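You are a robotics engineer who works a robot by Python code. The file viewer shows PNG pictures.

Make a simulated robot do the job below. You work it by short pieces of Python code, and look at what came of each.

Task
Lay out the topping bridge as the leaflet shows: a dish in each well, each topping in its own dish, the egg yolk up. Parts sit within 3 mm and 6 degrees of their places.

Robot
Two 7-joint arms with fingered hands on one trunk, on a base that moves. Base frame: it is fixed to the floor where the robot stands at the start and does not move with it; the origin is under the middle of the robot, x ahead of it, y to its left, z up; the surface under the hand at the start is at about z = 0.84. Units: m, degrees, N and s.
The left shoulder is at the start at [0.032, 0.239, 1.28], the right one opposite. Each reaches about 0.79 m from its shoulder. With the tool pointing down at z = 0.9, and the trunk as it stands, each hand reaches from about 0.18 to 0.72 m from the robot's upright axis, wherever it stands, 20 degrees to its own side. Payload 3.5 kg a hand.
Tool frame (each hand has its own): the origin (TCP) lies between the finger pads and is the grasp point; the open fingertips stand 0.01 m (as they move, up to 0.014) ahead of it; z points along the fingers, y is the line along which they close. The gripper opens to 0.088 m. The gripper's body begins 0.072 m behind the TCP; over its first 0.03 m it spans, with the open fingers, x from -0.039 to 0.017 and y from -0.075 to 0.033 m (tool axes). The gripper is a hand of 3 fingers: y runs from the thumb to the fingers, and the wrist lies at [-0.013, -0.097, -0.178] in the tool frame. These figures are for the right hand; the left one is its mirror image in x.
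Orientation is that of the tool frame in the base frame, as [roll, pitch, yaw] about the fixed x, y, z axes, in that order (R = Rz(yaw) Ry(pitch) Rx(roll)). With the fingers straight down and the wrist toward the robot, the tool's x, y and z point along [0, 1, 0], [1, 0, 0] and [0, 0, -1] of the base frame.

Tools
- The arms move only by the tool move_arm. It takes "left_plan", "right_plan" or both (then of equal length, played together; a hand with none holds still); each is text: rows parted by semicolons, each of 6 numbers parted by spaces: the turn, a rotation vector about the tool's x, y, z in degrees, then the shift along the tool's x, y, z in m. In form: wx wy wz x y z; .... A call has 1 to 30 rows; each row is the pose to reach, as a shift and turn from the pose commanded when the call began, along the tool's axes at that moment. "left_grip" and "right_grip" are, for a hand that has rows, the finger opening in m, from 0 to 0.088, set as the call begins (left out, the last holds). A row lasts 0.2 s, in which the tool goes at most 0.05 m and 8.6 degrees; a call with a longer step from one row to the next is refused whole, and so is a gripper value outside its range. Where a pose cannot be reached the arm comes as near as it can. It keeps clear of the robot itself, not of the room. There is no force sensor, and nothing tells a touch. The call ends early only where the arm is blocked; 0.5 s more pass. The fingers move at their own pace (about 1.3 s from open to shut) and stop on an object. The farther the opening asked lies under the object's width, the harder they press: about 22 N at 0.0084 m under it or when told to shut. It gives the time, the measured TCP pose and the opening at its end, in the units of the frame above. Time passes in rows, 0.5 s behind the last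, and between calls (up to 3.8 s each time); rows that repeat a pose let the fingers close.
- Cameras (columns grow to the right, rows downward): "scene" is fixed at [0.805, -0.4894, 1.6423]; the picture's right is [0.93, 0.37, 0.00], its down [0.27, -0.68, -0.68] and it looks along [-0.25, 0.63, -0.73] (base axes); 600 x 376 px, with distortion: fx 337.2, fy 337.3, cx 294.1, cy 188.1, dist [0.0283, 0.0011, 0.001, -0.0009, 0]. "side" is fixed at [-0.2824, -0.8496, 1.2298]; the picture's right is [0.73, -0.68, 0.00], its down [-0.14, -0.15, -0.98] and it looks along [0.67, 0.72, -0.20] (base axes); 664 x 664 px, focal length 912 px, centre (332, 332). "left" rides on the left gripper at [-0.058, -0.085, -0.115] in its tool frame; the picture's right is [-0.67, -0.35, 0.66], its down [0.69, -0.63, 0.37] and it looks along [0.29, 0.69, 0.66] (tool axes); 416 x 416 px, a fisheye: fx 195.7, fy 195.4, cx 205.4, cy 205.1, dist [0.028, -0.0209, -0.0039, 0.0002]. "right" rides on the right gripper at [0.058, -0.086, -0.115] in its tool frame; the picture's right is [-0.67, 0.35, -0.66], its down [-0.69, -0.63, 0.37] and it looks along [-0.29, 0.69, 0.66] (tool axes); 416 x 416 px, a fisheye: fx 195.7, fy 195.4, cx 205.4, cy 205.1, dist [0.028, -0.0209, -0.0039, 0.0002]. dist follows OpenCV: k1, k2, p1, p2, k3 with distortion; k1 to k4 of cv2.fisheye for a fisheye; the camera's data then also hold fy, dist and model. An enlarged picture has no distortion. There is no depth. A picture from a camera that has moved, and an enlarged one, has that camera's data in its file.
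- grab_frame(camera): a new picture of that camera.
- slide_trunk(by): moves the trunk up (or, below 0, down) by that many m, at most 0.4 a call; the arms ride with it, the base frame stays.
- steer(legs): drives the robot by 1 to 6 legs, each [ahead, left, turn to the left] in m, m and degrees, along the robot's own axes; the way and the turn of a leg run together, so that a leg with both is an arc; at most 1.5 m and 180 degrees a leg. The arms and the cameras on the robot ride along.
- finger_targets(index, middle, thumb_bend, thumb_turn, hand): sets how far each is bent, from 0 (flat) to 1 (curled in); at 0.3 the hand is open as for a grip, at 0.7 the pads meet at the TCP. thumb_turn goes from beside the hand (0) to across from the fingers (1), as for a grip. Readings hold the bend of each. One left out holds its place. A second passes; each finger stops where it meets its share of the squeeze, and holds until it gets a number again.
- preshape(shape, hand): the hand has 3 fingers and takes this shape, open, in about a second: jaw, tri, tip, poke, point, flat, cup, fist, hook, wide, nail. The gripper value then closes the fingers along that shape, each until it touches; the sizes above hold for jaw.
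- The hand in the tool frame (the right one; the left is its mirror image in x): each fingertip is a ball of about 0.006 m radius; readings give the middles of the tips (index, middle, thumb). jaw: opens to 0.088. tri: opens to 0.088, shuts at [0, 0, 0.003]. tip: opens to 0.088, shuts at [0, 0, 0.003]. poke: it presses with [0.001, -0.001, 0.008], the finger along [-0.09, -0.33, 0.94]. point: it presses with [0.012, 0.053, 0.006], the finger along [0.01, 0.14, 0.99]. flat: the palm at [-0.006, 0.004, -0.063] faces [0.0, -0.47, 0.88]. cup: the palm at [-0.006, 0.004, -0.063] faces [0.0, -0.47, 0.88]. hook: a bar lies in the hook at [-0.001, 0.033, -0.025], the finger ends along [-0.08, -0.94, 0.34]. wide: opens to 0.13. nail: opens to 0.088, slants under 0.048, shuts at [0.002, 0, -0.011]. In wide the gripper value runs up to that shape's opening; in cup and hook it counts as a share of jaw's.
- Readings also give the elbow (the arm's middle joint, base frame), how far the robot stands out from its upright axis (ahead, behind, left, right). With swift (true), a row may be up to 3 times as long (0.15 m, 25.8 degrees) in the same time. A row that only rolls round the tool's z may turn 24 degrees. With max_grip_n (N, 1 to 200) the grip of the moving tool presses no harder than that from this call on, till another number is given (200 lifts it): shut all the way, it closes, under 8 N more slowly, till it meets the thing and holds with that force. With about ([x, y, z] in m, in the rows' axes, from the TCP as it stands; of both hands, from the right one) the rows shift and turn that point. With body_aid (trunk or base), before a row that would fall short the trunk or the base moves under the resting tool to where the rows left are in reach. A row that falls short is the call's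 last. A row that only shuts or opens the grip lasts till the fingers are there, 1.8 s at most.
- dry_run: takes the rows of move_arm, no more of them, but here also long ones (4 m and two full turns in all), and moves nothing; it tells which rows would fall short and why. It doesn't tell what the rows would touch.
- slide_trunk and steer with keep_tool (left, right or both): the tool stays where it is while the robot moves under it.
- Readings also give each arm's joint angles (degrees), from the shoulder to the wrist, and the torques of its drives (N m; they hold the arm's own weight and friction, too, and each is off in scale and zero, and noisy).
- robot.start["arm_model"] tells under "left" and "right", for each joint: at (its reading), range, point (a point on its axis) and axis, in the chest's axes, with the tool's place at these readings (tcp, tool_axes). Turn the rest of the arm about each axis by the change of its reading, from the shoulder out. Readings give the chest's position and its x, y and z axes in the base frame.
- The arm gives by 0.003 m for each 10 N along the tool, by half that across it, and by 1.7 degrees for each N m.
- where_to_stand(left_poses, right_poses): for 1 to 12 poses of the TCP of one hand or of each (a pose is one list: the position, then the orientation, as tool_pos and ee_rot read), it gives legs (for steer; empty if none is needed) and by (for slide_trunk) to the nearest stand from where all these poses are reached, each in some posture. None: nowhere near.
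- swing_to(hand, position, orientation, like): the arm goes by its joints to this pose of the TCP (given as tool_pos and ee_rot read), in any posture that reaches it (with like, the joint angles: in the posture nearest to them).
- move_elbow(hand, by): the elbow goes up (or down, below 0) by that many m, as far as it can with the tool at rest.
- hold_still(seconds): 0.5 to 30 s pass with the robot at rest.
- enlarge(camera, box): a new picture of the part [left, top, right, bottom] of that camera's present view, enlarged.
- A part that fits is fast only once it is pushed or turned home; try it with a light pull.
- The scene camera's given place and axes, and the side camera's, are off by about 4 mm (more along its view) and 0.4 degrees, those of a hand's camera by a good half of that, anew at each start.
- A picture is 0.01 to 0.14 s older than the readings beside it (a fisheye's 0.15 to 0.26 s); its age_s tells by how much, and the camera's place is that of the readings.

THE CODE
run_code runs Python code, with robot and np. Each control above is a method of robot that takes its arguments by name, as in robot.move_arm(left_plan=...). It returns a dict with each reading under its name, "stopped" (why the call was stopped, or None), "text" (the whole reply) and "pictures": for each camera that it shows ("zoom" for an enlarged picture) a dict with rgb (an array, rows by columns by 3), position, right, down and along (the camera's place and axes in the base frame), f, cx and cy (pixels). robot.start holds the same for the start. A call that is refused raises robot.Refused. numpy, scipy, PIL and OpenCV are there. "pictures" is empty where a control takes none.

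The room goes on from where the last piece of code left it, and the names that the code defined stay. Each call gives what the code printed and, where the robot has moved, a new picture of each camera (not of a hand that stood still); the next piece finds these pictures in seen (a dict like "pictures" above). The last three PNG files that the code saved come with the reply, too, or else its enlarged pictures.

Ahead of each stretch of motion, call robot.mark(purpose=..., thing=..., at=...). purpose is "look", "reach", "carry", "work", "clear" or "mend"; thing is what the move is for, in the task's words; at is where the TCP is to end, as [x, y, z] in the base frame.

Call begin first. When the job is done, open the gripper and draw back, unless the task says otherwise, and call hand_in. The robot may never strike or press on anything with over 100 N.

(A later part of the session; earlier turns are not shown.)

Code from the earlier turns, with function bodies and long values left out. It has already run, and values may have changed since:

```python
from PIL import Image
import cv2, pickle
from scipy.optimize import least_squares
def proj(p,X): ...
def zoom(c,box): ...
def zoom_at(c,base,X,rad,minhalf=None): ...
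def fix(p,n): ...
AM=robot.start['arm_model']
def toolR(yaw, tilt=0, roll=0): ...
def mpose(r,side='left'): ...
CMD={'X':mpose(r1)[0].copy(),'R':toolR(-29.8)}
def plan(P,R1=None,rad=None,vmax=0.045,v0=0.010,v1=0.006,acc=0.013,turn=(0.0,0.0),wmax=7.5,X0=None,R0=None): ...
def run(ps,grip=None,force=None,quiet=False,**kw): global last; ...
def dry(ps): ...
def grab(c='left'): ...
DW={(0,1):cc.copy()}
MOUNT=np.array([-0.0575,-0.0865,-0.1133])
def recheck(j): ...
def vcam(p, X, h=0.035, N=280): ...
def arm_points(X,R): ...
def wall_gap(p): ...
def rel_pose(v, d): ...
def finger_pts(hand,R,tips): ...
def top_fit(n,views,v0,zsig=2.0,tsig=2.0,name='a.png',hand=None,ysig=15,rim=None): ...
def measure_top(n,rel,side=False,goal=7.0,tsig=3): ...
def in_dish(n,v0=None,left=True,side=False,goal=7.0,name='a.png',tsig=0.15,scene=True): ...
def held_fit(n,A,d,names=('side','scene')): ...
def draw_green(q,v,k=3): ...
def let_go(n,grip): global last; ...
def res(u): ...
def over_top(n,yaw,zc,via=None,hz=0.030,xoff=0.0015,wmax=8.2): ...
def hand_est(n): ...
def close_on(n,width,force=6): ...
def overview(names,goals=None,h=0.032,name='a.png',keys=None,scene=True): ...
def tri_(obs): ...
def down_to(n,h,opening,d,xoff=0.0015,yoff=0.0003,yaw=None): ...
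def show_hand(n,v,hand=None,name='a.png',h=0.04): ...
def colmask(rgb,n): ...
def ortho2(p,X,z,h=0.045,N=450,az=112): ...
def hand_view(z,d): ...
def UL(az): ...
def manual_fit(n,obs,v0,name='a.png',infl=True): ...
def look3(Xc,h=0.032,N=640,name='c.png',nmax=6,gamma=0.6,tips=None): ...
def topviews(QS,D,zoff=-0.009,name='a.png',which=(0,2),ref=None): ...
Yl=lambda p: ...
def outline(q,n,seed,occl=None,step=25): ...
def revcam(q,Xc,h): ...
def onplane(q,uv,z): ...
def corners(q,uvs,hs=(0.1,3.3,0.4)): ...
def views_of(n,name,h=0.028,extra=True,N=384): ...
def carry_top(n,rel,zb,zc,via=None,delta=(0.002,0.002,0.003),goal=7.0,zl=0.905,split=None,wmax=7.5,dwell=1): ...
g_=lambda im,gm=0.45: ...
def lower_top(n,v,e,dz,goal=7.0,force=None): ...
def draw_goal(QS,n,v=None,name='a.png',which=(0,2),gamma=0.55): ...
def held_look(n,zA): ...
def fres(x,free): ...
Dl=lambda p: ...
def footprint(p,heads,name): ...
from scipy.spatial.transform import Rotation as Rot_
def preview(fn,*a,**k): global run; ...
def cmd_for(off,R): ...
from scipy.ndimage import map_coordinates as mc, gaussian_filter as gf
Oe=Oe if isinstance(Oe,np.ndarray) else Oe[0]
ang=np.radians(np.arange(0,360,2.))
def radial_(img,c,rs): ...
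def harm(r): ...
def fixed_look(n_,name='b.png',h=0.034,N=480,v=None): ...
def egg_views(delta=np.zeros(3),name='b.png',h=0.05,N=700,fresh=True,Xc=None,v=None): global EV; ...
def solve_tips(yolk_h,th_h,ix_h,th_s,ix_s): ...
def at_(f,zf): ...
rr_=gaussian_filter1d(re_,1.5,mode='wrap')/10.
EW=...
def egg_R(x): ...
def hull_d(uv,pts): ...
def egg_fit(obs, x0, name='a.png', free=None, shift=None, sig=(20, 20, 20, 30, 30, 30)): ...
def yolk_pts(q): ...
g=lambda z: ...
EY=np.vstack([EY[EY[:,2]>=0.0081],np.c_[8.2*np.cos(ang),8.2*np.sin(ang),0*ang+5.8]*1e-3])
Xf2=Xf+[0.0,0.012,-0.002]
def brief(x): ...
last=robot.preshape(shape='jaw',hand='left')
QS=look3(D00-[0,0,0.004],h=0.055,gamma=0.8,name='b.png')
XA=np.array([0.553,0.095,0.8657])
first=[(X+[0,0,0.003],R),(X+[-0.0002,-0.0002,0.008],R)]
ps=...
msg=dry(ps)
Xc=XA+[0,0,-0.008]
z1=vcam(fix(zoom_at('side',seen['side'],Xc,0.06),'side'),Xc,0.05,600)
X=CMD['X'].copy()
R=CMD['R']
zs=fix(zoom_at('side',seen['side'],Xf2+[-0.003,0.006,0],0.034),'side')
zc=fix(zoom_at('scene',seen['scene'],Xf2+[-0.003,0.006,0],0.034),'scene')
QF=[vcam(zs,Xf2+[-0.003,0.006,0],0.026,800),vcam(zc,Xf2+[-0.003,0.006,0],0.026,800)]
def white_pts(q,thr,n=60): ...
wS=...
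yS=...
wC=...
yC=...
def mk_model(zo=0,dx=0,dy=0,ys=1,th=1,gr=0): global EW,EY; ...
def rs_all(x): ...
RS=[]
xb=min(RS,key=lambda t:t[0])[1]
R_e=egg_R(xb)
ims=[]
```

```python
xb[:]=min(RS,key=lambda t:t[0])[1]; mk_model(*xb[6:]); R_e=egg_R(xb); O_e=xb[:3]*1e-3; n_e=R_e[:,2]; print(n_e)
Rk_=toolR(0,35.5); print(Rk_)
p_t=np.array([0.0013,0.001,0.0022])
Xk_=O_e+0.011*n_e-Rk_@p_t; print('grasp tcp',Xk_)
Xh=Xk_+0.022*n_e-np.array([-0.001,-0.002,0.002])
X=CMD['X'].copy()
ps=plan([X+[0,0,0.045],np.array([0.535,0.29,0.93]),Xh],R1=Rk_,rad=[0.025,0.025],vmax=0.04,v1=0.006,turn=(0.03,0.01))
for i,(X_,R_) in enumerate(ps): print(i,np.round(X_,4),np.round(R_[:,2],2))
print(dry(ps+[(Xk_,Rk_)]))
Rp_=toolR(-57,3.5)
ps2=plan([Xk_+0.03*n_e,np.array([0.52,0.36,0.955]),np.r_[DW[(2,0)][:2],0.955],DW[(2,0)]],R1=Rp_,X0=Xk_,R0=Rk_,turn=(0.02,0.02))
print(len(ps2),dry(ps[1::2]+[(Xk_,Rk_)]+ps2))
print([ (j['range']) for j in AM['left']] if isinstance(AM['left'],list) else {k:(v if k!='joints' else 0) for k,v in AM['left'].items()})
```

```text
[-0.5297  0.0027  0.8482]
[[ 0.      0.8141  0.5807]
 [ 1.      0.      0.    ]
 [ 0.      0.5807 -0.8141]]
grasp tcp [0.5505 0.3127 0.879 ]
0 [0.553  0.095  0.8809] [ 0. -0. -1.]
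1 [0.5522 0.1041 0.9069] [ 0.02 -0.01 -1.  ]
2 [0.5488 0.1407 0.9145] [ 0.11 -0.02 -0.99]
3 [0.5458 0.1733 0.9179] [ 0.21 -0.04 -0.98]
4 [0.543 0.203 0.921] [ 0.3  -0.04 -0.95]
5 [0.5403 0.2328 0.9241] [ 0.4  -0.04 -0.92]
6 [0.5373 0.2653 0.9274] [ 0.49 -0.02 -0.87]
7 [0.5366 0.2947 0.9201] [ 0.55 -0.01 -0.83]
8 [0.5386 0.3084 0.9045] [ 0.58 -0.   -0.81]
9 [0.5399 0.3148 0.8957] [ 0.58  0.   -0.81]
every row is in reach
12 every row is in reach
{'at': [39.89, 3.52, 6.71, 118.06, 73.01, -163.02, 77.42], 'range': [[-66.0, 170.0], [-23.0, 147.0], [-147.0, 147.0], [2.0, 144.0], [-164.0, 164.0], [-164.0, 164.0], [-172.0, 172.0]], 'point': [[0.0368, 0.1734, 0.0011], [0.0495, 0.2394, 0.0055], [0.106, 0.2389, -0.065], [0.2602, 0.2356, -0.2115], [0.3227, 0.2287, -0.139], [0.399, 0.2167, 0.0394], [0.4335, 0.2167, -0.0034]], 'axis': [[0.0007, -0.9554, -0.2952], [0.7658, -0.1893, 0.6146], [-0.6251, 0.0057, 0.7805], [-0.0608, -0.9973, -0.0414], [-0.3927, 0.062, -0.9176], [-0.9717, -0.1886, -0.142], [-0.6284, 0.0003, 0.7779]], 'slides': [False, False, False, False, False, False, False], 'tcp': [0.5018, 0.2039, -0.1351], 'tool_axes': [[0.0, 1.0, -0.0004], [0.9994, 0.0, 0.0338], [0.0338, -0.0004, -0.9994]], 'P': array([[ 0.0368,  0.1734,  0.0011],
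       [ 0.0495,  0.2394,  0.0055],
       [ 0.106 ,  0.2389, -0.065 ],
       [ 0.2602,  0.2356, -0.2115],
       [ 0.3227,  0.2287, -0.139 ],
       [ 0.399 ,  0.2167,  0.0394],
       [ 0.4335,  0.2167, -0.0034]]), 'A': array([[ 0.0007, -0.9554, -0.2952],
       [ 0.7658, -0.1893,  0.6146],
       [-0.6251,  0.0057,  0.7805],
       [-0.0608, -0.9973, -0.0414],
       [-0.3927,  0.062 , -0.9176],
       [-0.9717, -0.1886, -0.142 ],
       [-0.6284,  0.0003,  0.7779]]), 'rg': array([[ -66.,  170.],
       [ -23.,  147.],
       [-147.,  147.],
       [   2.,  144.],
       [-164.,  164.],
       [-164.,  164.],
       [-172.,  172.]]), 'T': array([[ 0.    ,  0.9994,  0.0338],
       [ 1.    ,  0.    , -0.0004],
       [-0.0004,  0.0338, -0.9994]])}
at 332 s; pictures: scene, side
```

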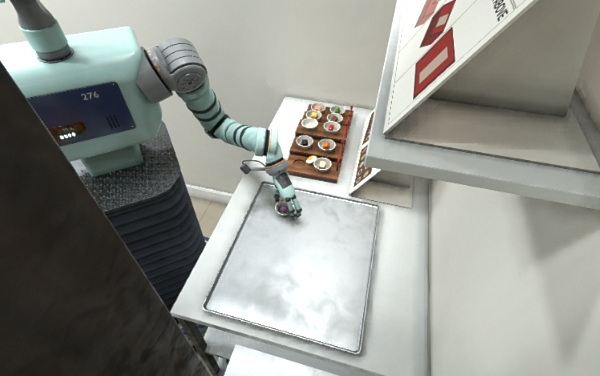

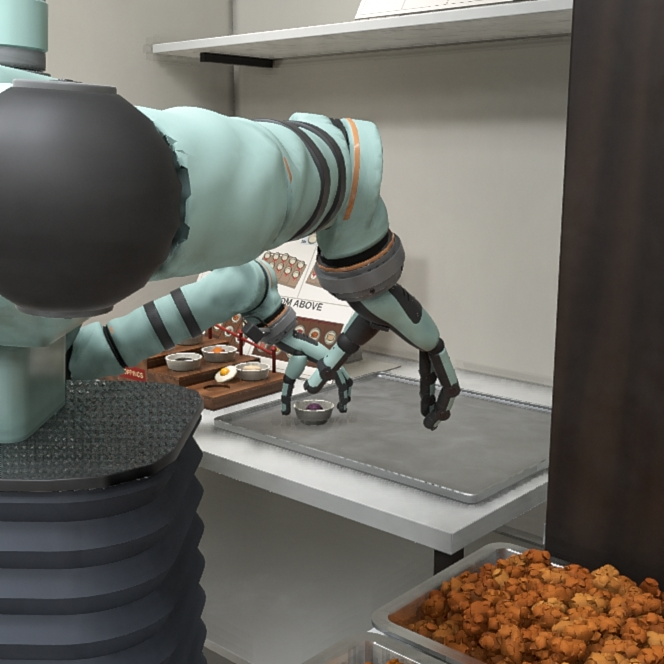

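```python
dl0=np.array([-0.001,-0.002,0.002])
Xh=Xk_+0.036*n_e-dl0
ps=plan([X+[0,0,0.045],np.array([0.53,0.28,0.925]),Xh],R1=Rk_,rad=[0.025,0.02],vmax=0.04,v1=0.008,turn=(0.03,0.005))
msg=dry(ps); print(len(ps),msg); assert msg.startswith('every')
robot.mark(purpose='mend',thing='fallen egg, to take it by the yolk',at=[float(x) for x in Xk_])
run(ps)
run([(Xk_+h_*n_e-dl0,Rk_) for h_ in (0.029,0.021,0.016,0.014)],grip=0.022)
print(last['left_fingertips'])
Ce=O_e+0.012*n_e
def tri_views(Xc,h=0.034,N=640,name='b.png',gamma=0.65,hand=True):
    global QS
    qs=[]
    if hand:
        P=grab(); qs.append(vcam(fix(zoom_at('left',P,Xc,h*1.15),'left'),Xc,h,N))
    for c in ('side','scene'): qs.append(vcam(fix(zoom_at(c,seen[c],Xc,h*1.3),c),Xc,h,N))
    QS=qs
    Xm_,Rm_=mpose(last); T_=Xm_+np.array(last['left_fingertips'])@Rm_.T
    out=[]
    for q in qs:
        im=(255*(q['rgb']/255.)**gamma).astype(np.uint8).copy()
        for t,col in zip(T_,((255,0,255),(0,255,0),(255,0,0))):
            u_=proj(q,t[None])[0]; cv2.circle(im,(int(u_[0]),int(u_[1])),int(q['f']*0.0057/np.linalg.norm(t-q['position'])),col,1)
        out.append(im)
    Image.fromarray(np.hstack(out)).save(name)
    return T_
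T_=tri_views(Ce+0.004*n_e)
```

```text
10 every row is in reach
t 335.1 rows 10 cmd [0.5325 0.3148 0.9076] err mm [-2.  -3.4  0.5] deg [0.2 0.2 0. ] w 0.0705 q [-54.9, 0.2, 37.1, 129.1, 36.2, -14.7, 8.3] elbow [0.0654, 0.3119, 1.0471]
t 336.4 rows 4 cmd [0.5441 0.3148 0.8889] err mm [-1.6 -3.5  2.1] deg [ 0.1  0.2 -0.1] w 0.0242 q [-51.9, 1.3, 36.7, 125.1, 35.1, -13.3, 7.3] elbow [0.0781, 0.3105, 1.0359]
[[-0.0051, 0.0164, 0.0023], [0.0093, 0.0175, 0.0029], [-0.0006, -0.02, 0.0022]]
at 336 s; pictures: scene, left, side, b.png
```

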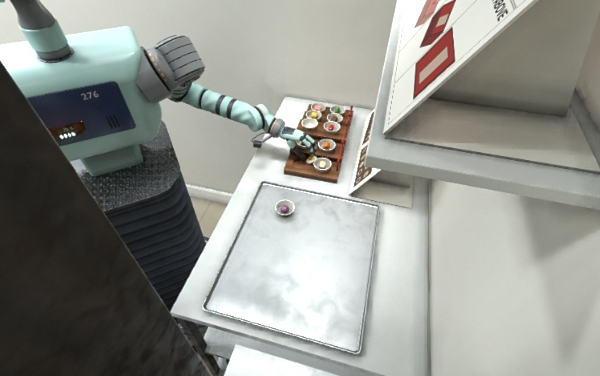

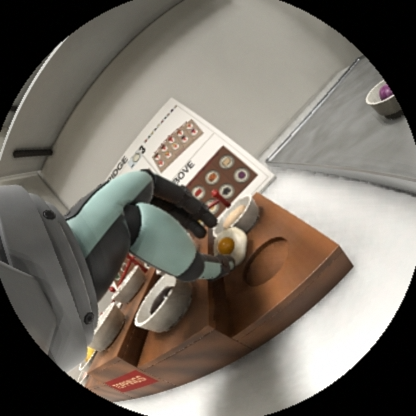

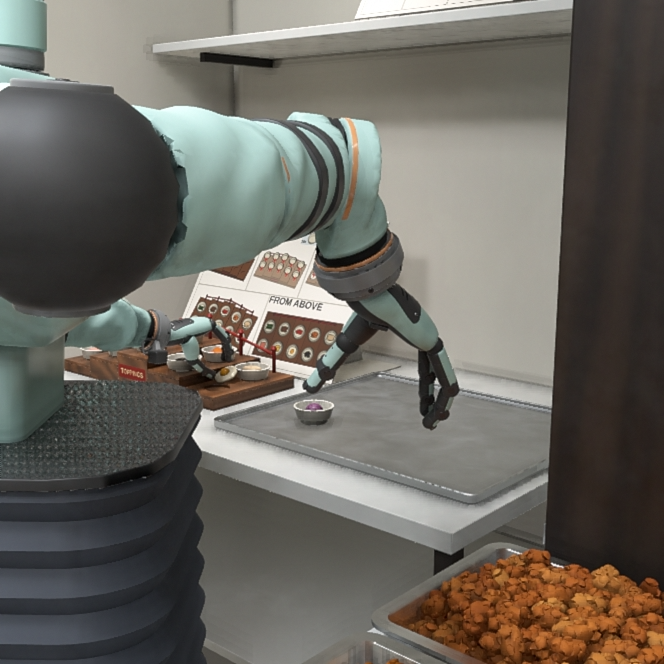

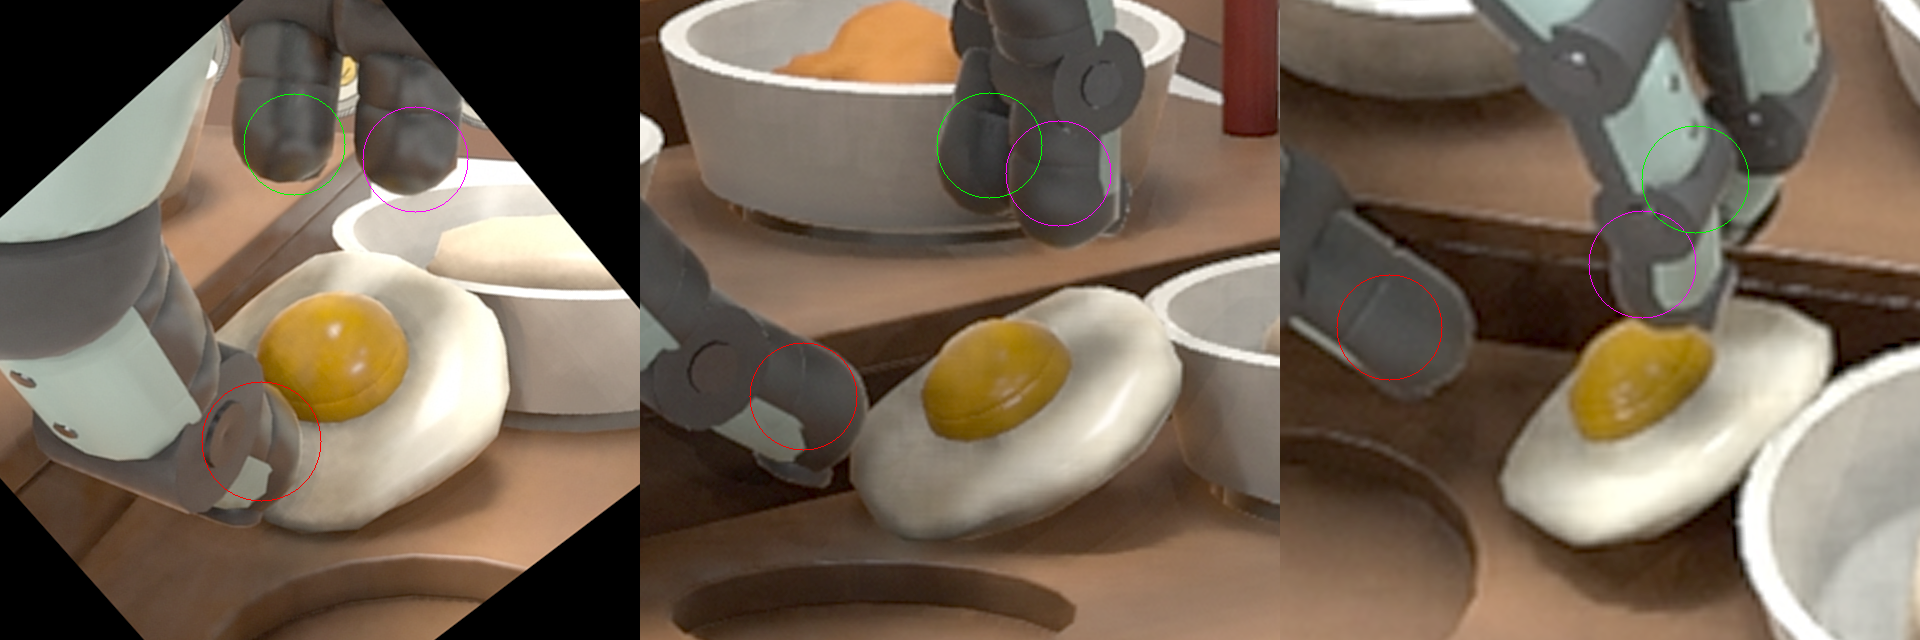

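```python
def tri2(pairs):
    A_=np.zeros((3,3)); b_=np.zeros(3)
    for q,uv in pairs:
        d_=np.array(q['along'])+np.array(q['right'])*(uv[0]-q['cx'])/q['f']+np.array(q['down'])*(uv[1]-q['cy'])/q['f']; d_/=np.linalg.norm(d_)
        M_=np.eye(3)-np.outer(d_,d_); A_+=M_; b_+=M_@q['position']
    return np.linalg.solve(A_,b_)
tT=tri2([(QS[1],(172,415)),(QS[2],(142,338))]); tI=tri2([(QS[1],(422,195)),(QS[2],(383,272))])
print('real-meas',(tT-T_[2])*1e3,(tI-T_[0])*1e3)
dm=((tT-T_[2])+(tI-T_[0]))/2
e1_=np.cross([0,1,0],n_e); e1_/=np.linalg.norm(e1_); e2_=np.cross(n_e,e1_); Be=np.c_[e1_,e2_,n_e]
print('egg frame idx,mid,thumb\n',((T_+dm-O_e)@Be*1e3).round(1), ((np.array([tI,tT])-O_e)@Be*1e3).round(1))
wH=[(240,305),(275,280),(315,255),(385,252),(440,272),(470,292),(492,315),(508,355),(508,390),(503,425),(470,462),(400,510),(350,530),(290,532),(268,524)]
yH=[(262,345),(280,315),(310,297),(345,293),(380,305),(403,335),(408,365),(395,395),(365,416),(330,422),(303,419)]
for y0_ in (-25,-117,65,155):
    x=egg_fit([(QS[0],wH,yH),(QF[0],wS,yS),(QF[1],wC,yC)],np.r_[xb[:3],y0_,0,-32],shift=([2,0,-2],5.0),sig=(20,20,20,90,60,60),name='c.png') if False else None
def rs3(x):
    R=egg_R(x); r=[]
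    for i,(q,w,y) in enumerate(((QS[0],wH,yH),(QF[0],wS,yS),(QF[1],wC,yC))):
        o=x[:3]*1e-3-(x[6:9]*1e-3 if i==0 else 0); s=np.linalg.norm(o-q['position'])/q['f']*1e3
        r+= [hull_d(proj(q,o+EW@R.T),w)*s/0.2, hull_d(proj(q,o+EY@R.T),y)*s/0.2]
    r.append(x[6:9]/5); return np.concatenate(r)
for y0_ in (-25,-117,65,155):
    s=least_squares(rs3,np.r_[xb[:3],y0_,0,-32,2,0,-2],loss='soft_l1'); print(round(s.cost,1),s.x.round(1))
Xm_,Rm_=mpose(last); print('cam fix vs mount',(QS[0]['position']-(Xm_+Rm_@MOUNT))*1e3)
```

```text
real-meas [ 2.7792  2.5281 -2.9447] [ 1.6538  2.0891 -2.742 ]
egg frame idx,mid,thumb
 [[ 15.3  -5.6  22.6]
 [ 16.4   8.8  22.1]
 [-21.1  -1.   20.6]] [[ 14.8  -5.8  23. ]
 [-20.7  -0.8  20.2]]
54.7 [558.5 314.  868.5 -25.4  -0.  -32.3  -1.6  -1.1  -1. ]
94.9 [ 558.4  313.7  868.6 -119.3   -0.7  -31.5   -1.8   -1.2   -0.8]
125.5 [558.6 314.2 868.5  55.6  -0.2 -31.8  -2.   -1.   -0.8]
96.7 [558.5 314.2 868.5 151.4   0.4 -32.5  -2.9  -1.4  -0.5]
cam fix vs mount [-0.2054  1.0035  2.0556]
at 336 s; pictures: none, as the robot has not moved
```

```python
tips=np.array(last['left_fingertips']); pm=(tips[:2].mean(0)+tips[2])/2
X=CMD['X'].copy(); R=CMD['R']; Rk_=toolR(0,33.3)
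Pm_=X+R@pm+Be@np.array([0.0015,-0.0003,-0.0102])
Xk_=Pm_-Rk_@pm
ps=[(X+(Xk_-X)*f+Be@np.array([0.0015*(1-f),0,0]),Rk_) for f in (0.4,0.72,0.9,1.0)]
run(ps)
print(last['left_fingertips'])
T_=tri_views(O_e+0.009*n_e,h=0.028)
```

```text
t 337.6 rows 4 cmd [0.5509 0.3145 0.8811] err mm [ 0.8 -3.3  2.5] deg [-0.1 -0.   0.1] w 0.0227 q [-50.1, 2.4, 37.3, 123.9, 35.7, -16.7, 8.7] elbow [0.0888, 0.3145, 1.0304]
[[-0.0056, 0.0172, 0.0029], [0.009, 0.017, 0.0036], [0.0001, -0.0182, 0.002]]
at 338 s; pictures: scene, left, side, b.png
```

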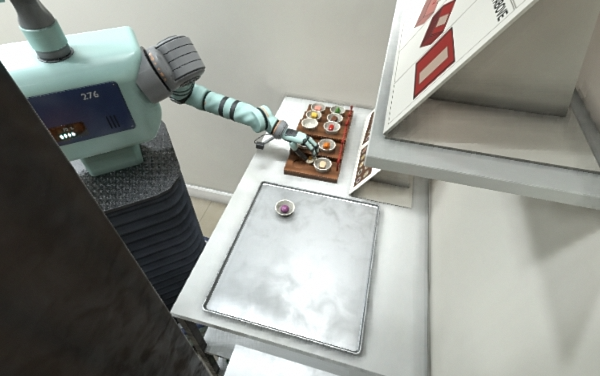

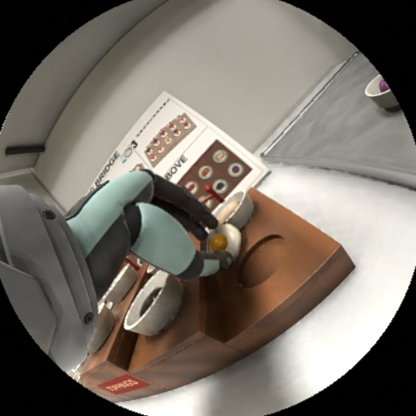

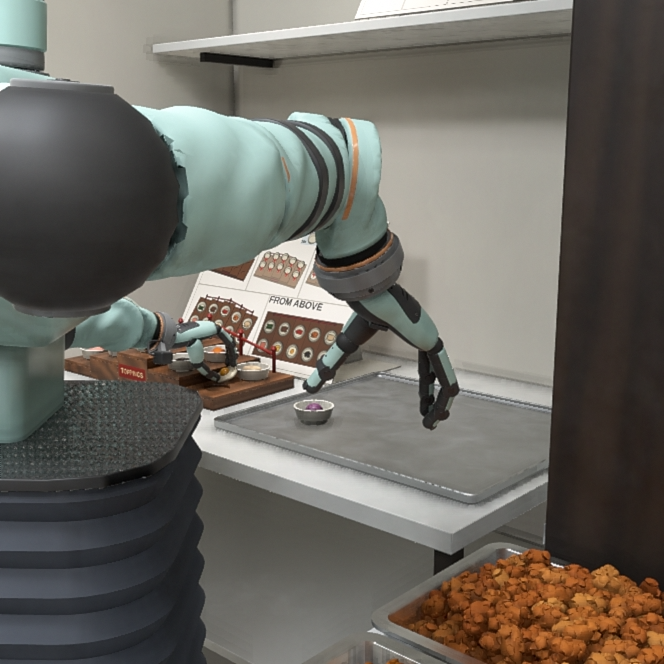

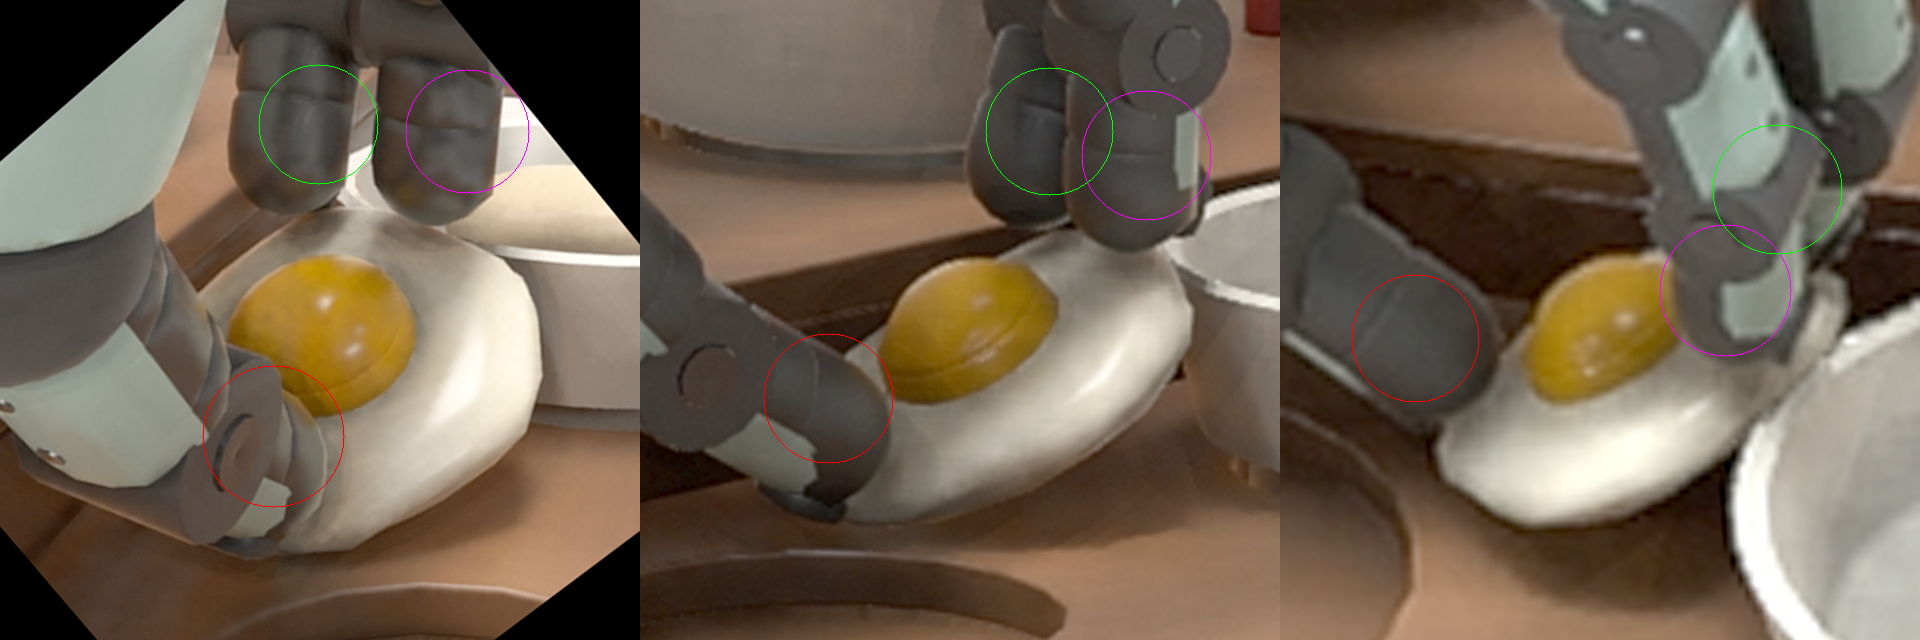

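```python
tT=tri2([(QS[1],(185,437)),(QS[2],(152,352))]); tI=tri2([(QS[1],(490,187)),(QS[2],(457,298))])
print('real-meas',(tT-T_[2])*1e3,(tI-T_[0])*1e3)
dm=((tT-T_[2])+(tI-T_[0]))/2
print('egg frame idx,mid,thumb\n',((T_+dm-O_e)@Be*1e3).round(1),'\n', ((np.array([tI,tT])-O_e)@Be*1e3).round(1))
# with the hand view, shifted so that the yolk matches
wH=[(215,280),(250,247),(295,218),(345,208),(395,214),(445,232),(500,258),(528,292),(540,335),(541,385),(527,430),(470,478),(410,518),(350,548),(300,553)]
yH=[(230,325),(245,290),(280,265),(325,254),(370,262),(402,288),(416,325),(408,368),(380,400),(340,416),(315,417)]
def rs3b(x):
    R=egg_R(xb); q=QS[0]; o=xb[:3]*1e-3-x*1e-3; s=np.linalg.norm(o-q['position'])/q['f']*1e3
    return np.r_[hull_d(proj(q,o+EW@R.T),wH)*s/0.2,hull_d(proj(q,o+EY@R.T),yH)*s/0.2,x/3]
s=least_squares(rs3b,np.zeros(3),loss='soft_l1'); print(s.x,s.cost)
qh=dict(QS[0]); qh['position']=np.array(qh['position'])+s.x*1e-3
tI2=tri2([(qh,(434,163)),(QS[1],(490,187)),(QS[2],(457,298))]); tM2=tri2([(qh,(289,155)),(QS[1],(388,167))])
print(((np.array([tI2,tM2])-O_e)@Be*1e3).round(1))
```

```text
real-meas [ 0.8824  2.1515 -3.7098] [ 0.2131  2.7956 -3.3366]
egg frame idx,mid,thumb
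 [[ 18.1  -5.9  10.6]
 [ 17.9   8.7   9.9]
 [-17.3  -0.3  10.7]] 
 [[ 18.   -5.6  10.9]
 [-17.1  -0.6  10.4]]
[-3.2958 -1.5291  1.5701] 18.775175918194563
[[18.1 -5.7 11.2]
 [17.5  9.  10.7]]
at 338 s; pictures: none, as the robot has not moved
```

```python
X=CMD['X'].copy(); R=CMD['R']
X1=X+Be@np.array([-0.0012,-0.0007,0.0])
run([(X1,R)]*4,grip=0.003,force=3)
print(last['left_fingertips'],last['left_bend'])
T_=tri_views(O_e+0.009*n_e,h=0.028)
zA=zoom('left',[175,185,275,295])
```

```text
t 338.6 rows 4 cmd [0.5499 0.3138 0.8804] err mm [-1.8 -2.6  1.5] deg [-0.1  0.1  0.1] w 0.0159 q [-50.3, 2.3, 37.1, 123.9, 35.6, -16.3, 8.5] elbow [0.0877, 0.3138, 1.0298]
[[-0.0053, 0.0114, 0.0037], [0.0084, 0.0114, 0.0034], [-0.0007, -0.0137, 0.0018]] [0.66, 0.66, 0.61, 1.0]
at 339 s; pictures: scene, left, side, b.png
```

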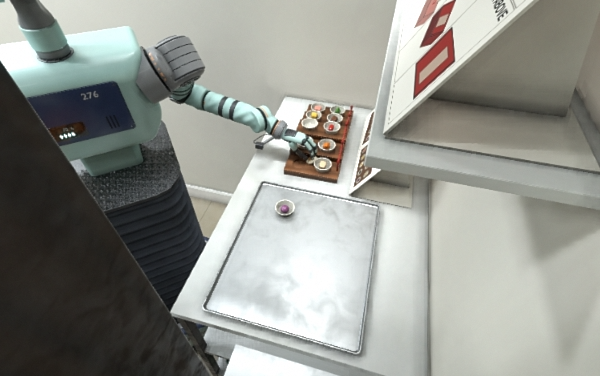

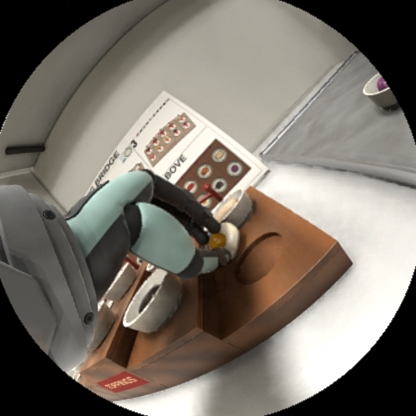

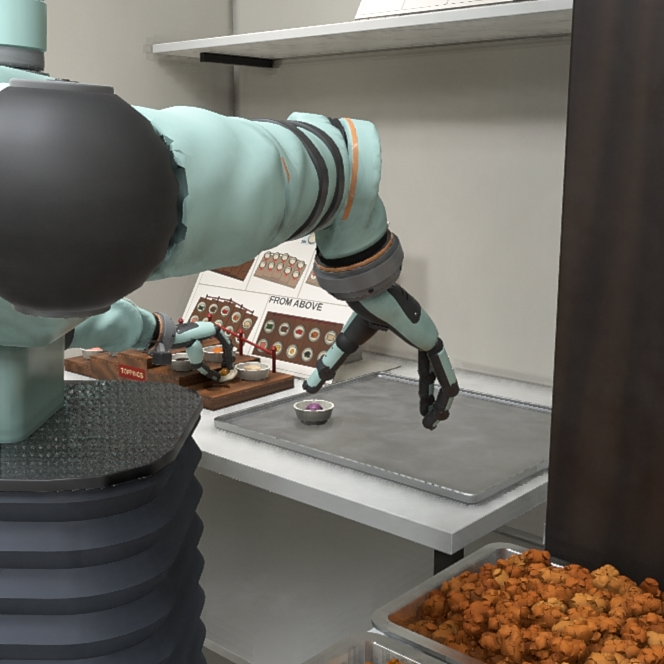

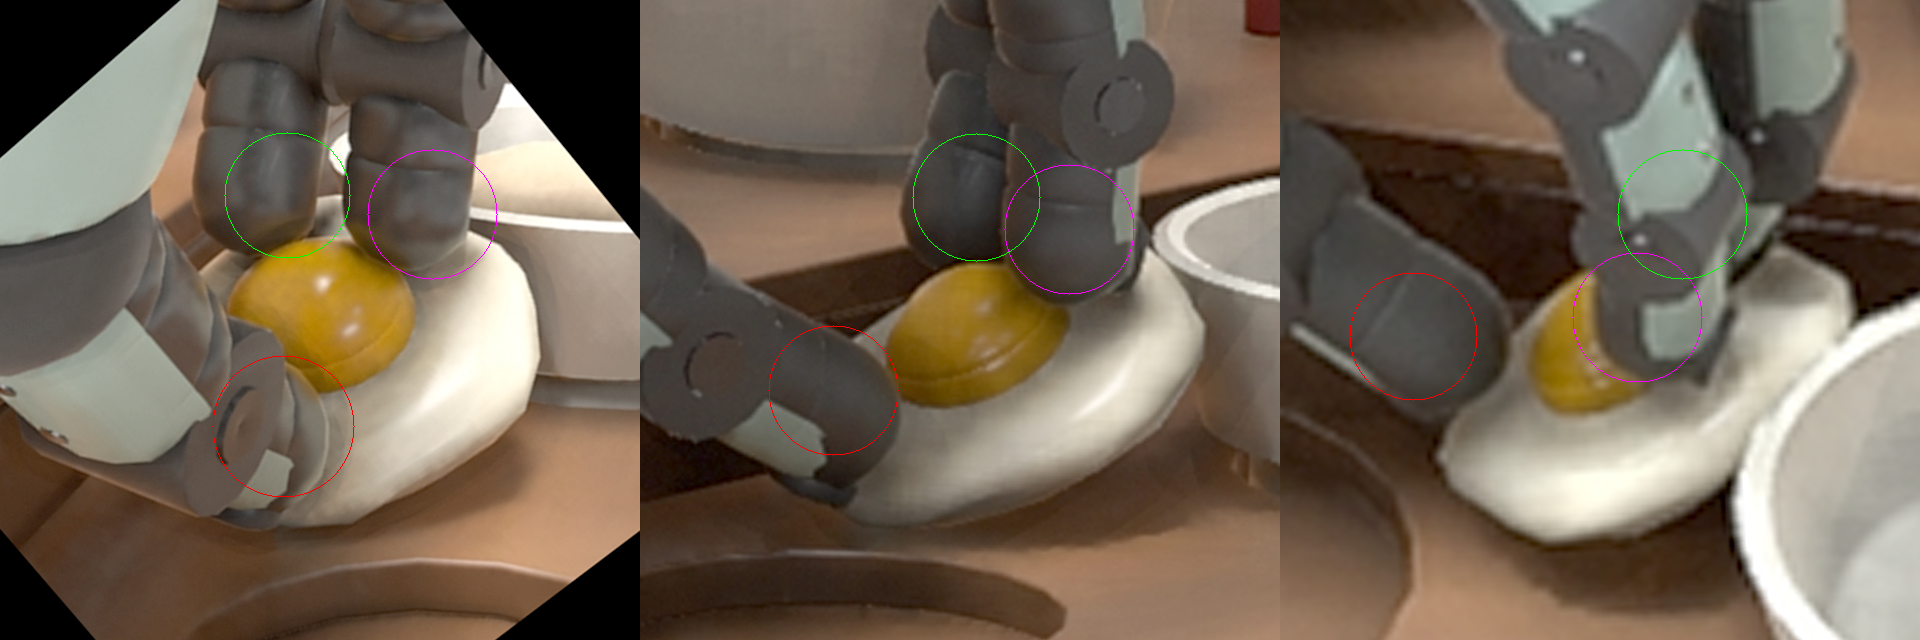

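```python
run([(CMD['X'].copy(),CMD['R'])]*3)
print(last['left_fingertips'],last['left_bend'])
T_=tri_views(O_e+0.009*n_e,h=0.028)
```

```text
t 339.3 rows 3 cmd [0.5499 0.3138 0.8804] err mm [-1.5 -2.9  1.6] deg [-0.1  0.1  0.1] w 0.0139 q [-50.3, 2.2, 37.1, 124.0, 35.6, -16.4, 8.5] elbow [0.0881, 0.313, 1.0312]
[[-0.0053, 0.0114, 0.0037], [0.0081, 0.0101, 0.0028], [0.0002, -0.0116, 0.0017]] [0.66, 0.66, 0.63, 1.0]
at 339 s; pictures: scene, side, b.png
```

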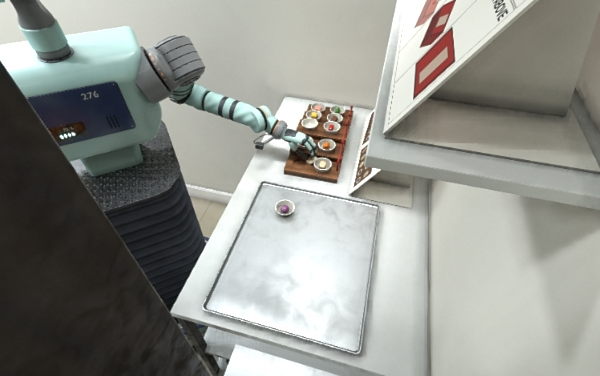

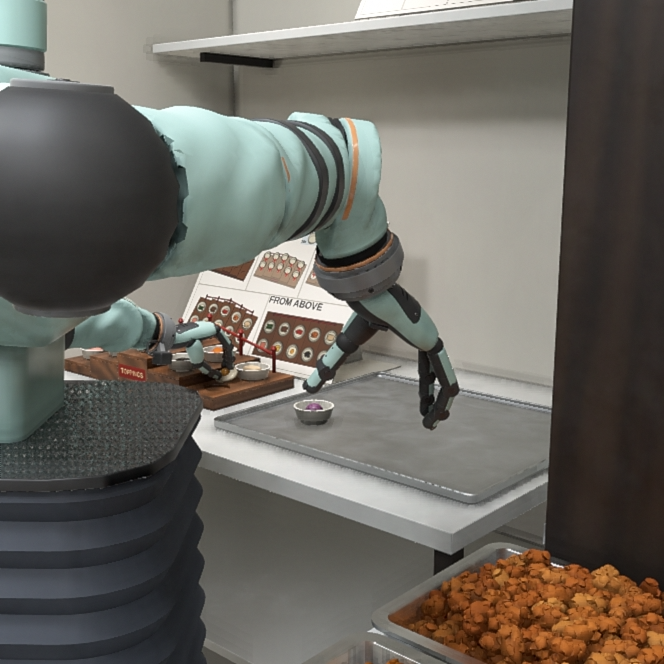

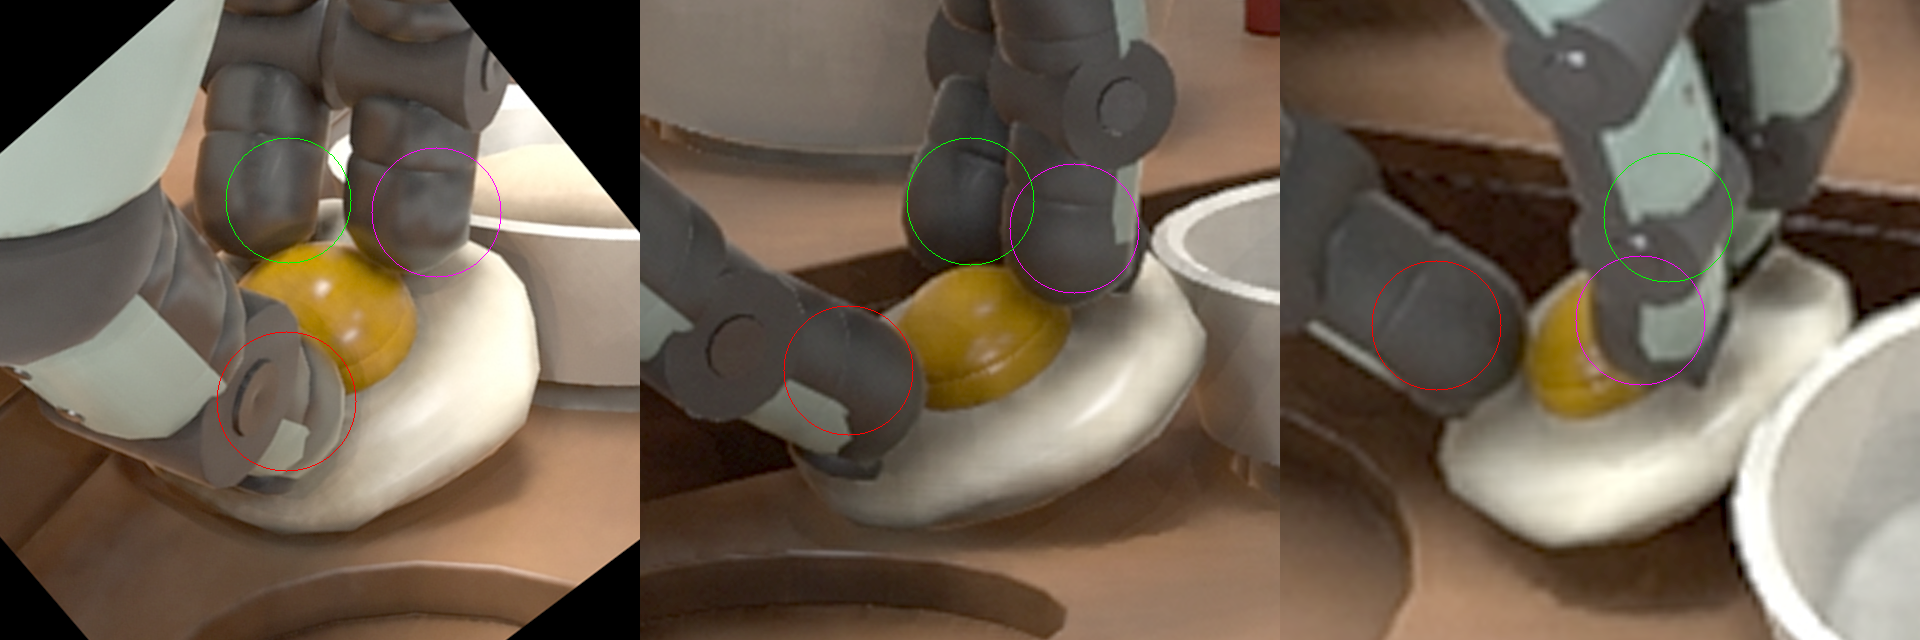

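```python
wH=[(520,275),(533,320),(538,370),(527,415),(470,465),(410,502),(350,530),(300,533),(250,522),(200,500),(345,200),(320,202),(490,248)]
yH=[(245,283),(275,257),(320,242),(360,250),(400,280),(416,315),(405,355),(375,384),(350,393)]
wS2=[(510,255),(535,285),(563,325),(565,350),(550,385),(510,428),(450,465),(390,500),(330,520),(270,529),(220,520),(180,500)]
yS2=[(262,318),(285,287),(320,269),(355,267),(430,325),(420,355),(390,385),(345,405),(305,410)]
wC2=[(495,246),(535,258),(565,280),(572,310),(440,470),(390,512),(330,538),(270,545),(220,528),(175,490),(160,455),(168,425)]
yC2=[(248,345),(258,305),(285,280),(250,380),(270,408),(300,419),(335,408)]
def fit3(sets,x0,dsig=3.0,first_shift=True):
    def rs(x):
        R=egg_R(x); r=[]
        for i,(q,w,y) in enumerate(sets):
            o=x[:3]*1e-3-(x[6:9]*1e-3 if (i==0 and first_shift) else 0); s=np.linalg.norm(o-q['position'])/q['f']*1e3
            if len(w): r.append(hull_d(proj(q,o+EW@R.T),w)*s/0.2)
            if len(y): r.append(hull_d(proj(q,o+EY@R.T),y)*s/0.2)
        r.append(x[6:9]/dsig); r.append((x[3:6]-x0[3:6])/40); return np.concatenate(r)
    s=least_squares(rs,np.r_[x0[:6],0,0,0],loss='soft_l1'); sd_=np.sqrt(np.diag(np.linalg.inv(s.jac.T@s.jac)))
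    print('cost',round(s.cost,1),'n',len(s.fun),s.x.round(1),'sd',sd_.round(1)); return s.x
x2=fit3([(QS[0],wH,yH),(QS[1],wS2,yS2),(QS[2],wC2,yC2)],xb)
qh=dict(QS[0]); qh['position']=np.array(qh['position'])+x2[6:9]*1e-3
tT=tri2([(QS[1],(220,393)),(QS[2],(180,335))]); tI=tri2([(qh,(408,212)),(QS[1],(427,240)),(QS[2],(377,320))]); tM=tri2([(qh,(257,198)),(QS[1],(325,207))])
Rz_=Rot_.from_euler('z',x2[3],degrees=True).as_matrix(); Be2=egg_R(x2)@Rz_.T
P_=((np.array([tI,tM,tT])-x2[:3]*1e-3)@Be2*1e3); print(P_.round(1), np.hypot(P_[:,0],P_[:,1]).round(1))
```

```text
cost 48.6 n 68 [558.6 313.9 867.7 -20.7   1.8 -27.7  -3.   -2.   -0.2] sd [0.1 0.2 0.1 1.9 0.5 0.5 0.8 0.4 0.4]
[[  9.3  -5.7  13.2]
 [  8.7   8.9  13. ]
 [-13.2  -1.3  11.8]] [10.9 12.5 13.3]
at 339 s; pictures: none, as the robot has not moved
```

```python
zA=zoom('left',[175,185,275,295])
X=CMD['X'].copy(); R=CMD['R'].copy(); O2=x2[:3]*1e-3
Rt=Rot_.from_rotvec(np.radians([x2[4],x2[5],0]))
O3=np.array([0.540,0.310,0.8596])
ps=[]
for fx,ft in ((0.1,0.02),(0.3,0.2),(0.55,0.43),(0.78,0.67),(0.94,0.88),(1,1)):
    dR=Rot_.from_rotvec(-Rt.as_rotvec()*ft).as_matrix(); t_=np.radians(27.7*(1-ft))
    O_=O2+(O3-O2)*fx; O_[2]=0.8591+0.0185*np.sin(t_)+(0.002 if ft<0.8 else 0.0012 if ft<1 else 0.0005)
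    ps.append((O_+dR@(X-O2),dR@R)); print(np.round(O_,4))
msg=dry(ps); print(msg); assert msg.startswith('every')
robot.mark(purpose='mend',thing='fallen egg, level on the step for a deeper grip',at=[float(x) for x in ps[-1][0]])
run(ps)
print(last['left_fingertips'],last['left_bend'])
zB=zoom('left',[175,185,275,295])
Image.fromarray(np.hstack([g(zA),g(zB)])).save('a.png')
T_=tri_views(O3+[0,0,0.008],h=0.03)
```

```text
[0.5567 0.3135 0.8695]
[0.553  0.3127 0.8681]
[0.5484 0.3118 0.8661]
[0.5441 0.3109 0.864 ]
[0.5411 0.3102 0.8614]
[0.54   0.31   0.8596]
every row is in reach
t 341.1 rows 6 cmd [0.5382 0.3103 0.8749] err mm [-2.5 -2.1  2.4] deg [ 0.26 -0.05 -0.03] w 0.0031 q [-49.9, 17.2, 41.0, 128.9, 52.3, -60.3, 34.2] elbow [0.1391, 0.37, 1.0514]
[[-0.0048, 0.0066, 0.0034], [0.0087, 0.0077, 0.0026], [-0.0013, -0.0082, 0.0026]] [0.69, 0.69, 0.68, 1.0]
at 341 s; pictures: scene, left, side, a.png, b.png
```

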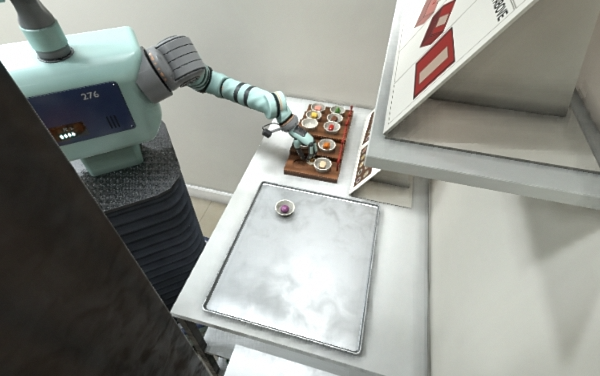

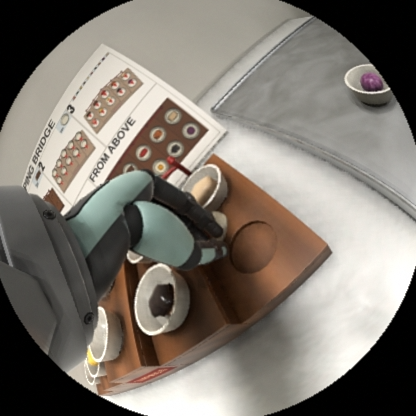

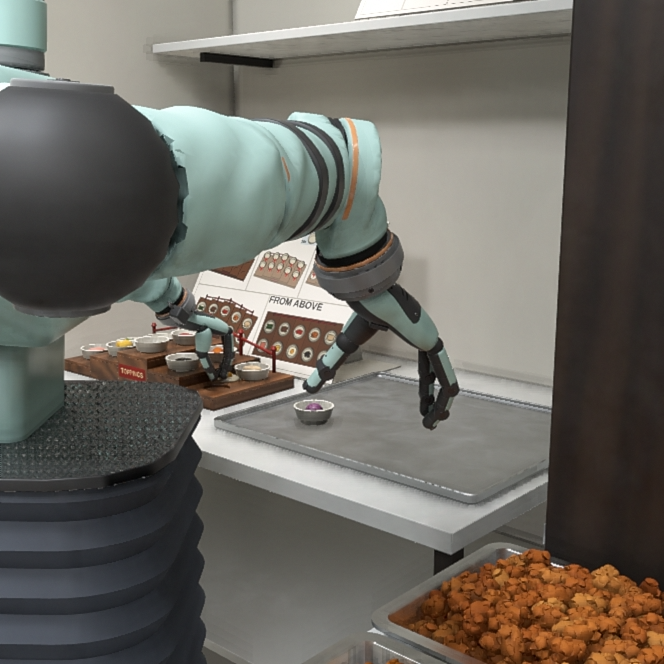

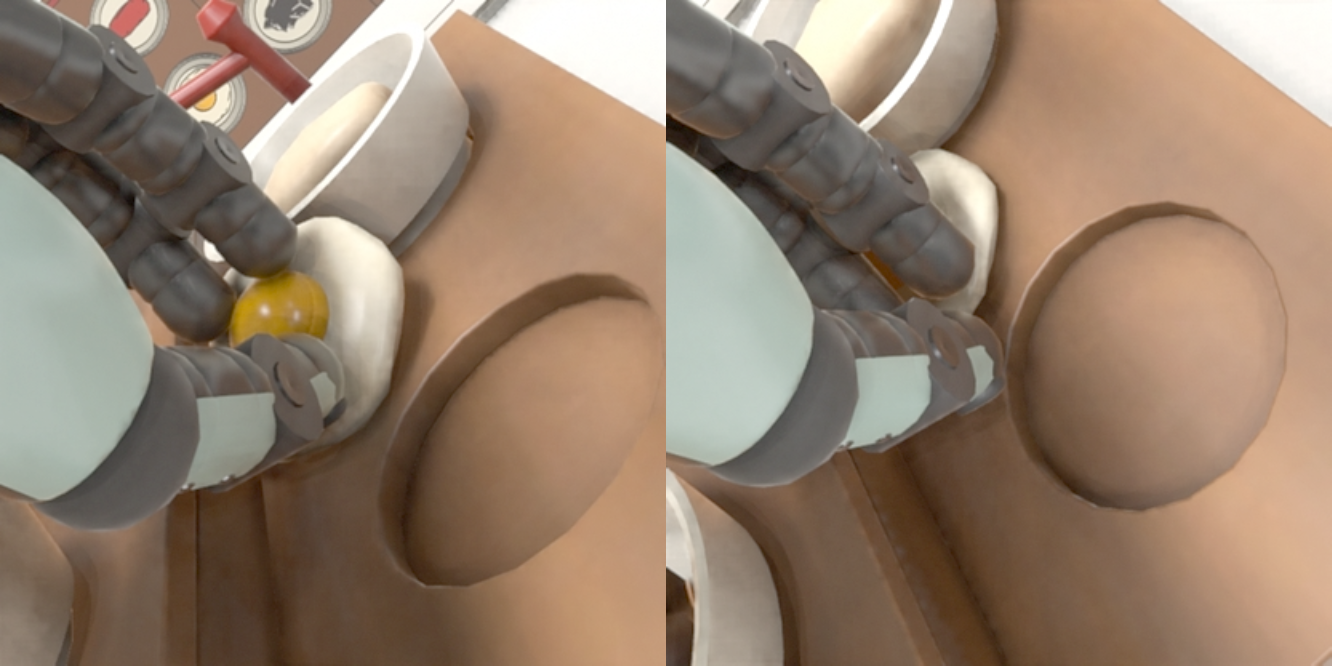

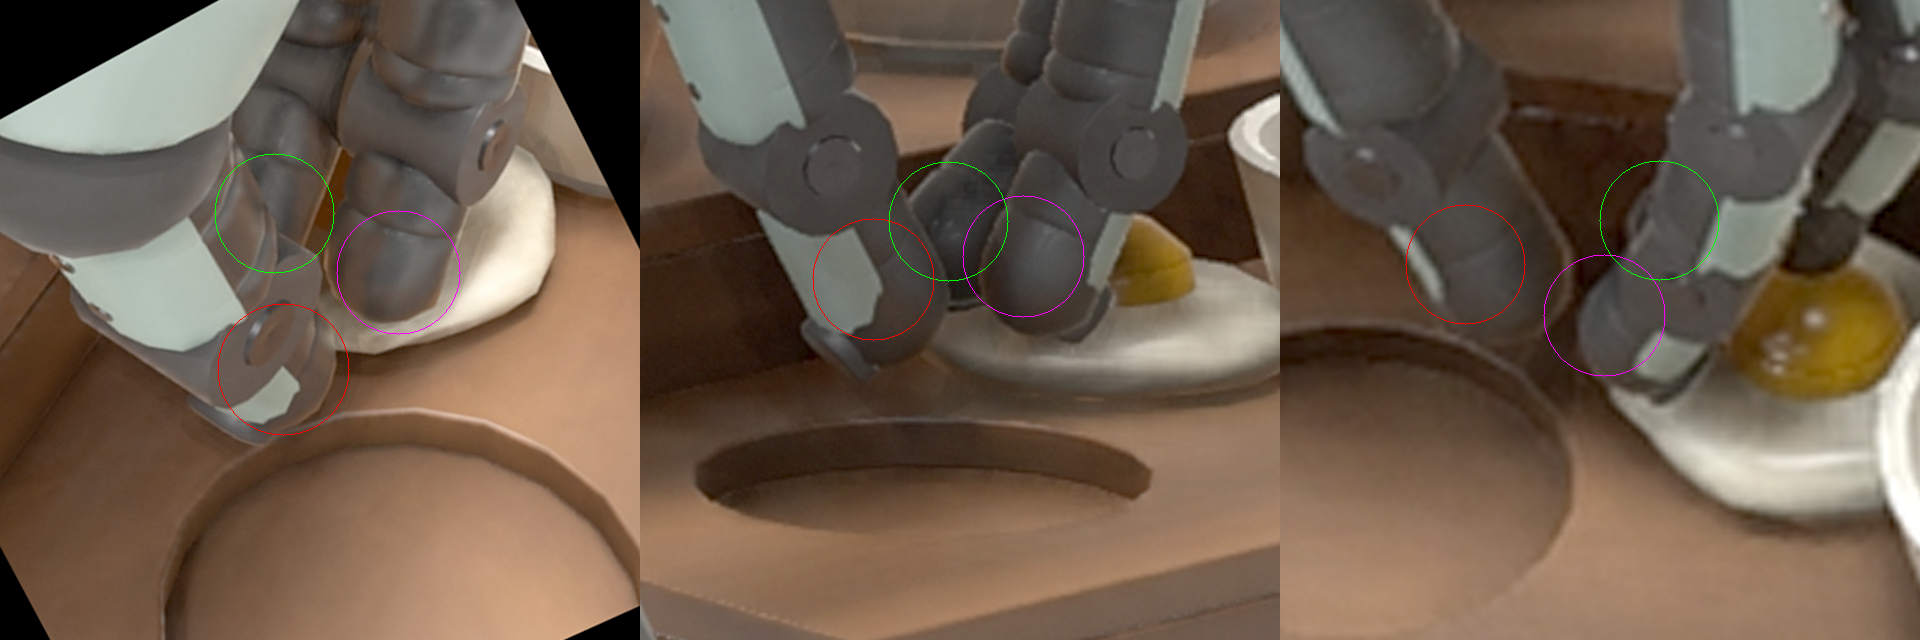

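```python
Xc=np.array([0.560,0.312,0.865])
zs=fix(zoom_at('side',seen['side'],Xc,0.036),'side'); zc=fix(zoom_at('scene',seen['scene'],Xc,0.036),'scene')
QF=[vcam(zs,Xc,0.028,700),vcam(zc,Xc,0.028,700)]
Image.fromarray(np.hstack([(255*(q['rgb']/255.)**0.8).astype(np.uint8) for q in QF])).save('a.png')
recheck((0,1))
i2,q2_=fixed_look('tan'); Image.fromarray(i2).save('b.png')
```

```text
placed (0, 1) [ 1.2  0.7 19.7] [-0.1 -0. ] [238] 0.104
at 341 s; pictures: a.png, b.png
```

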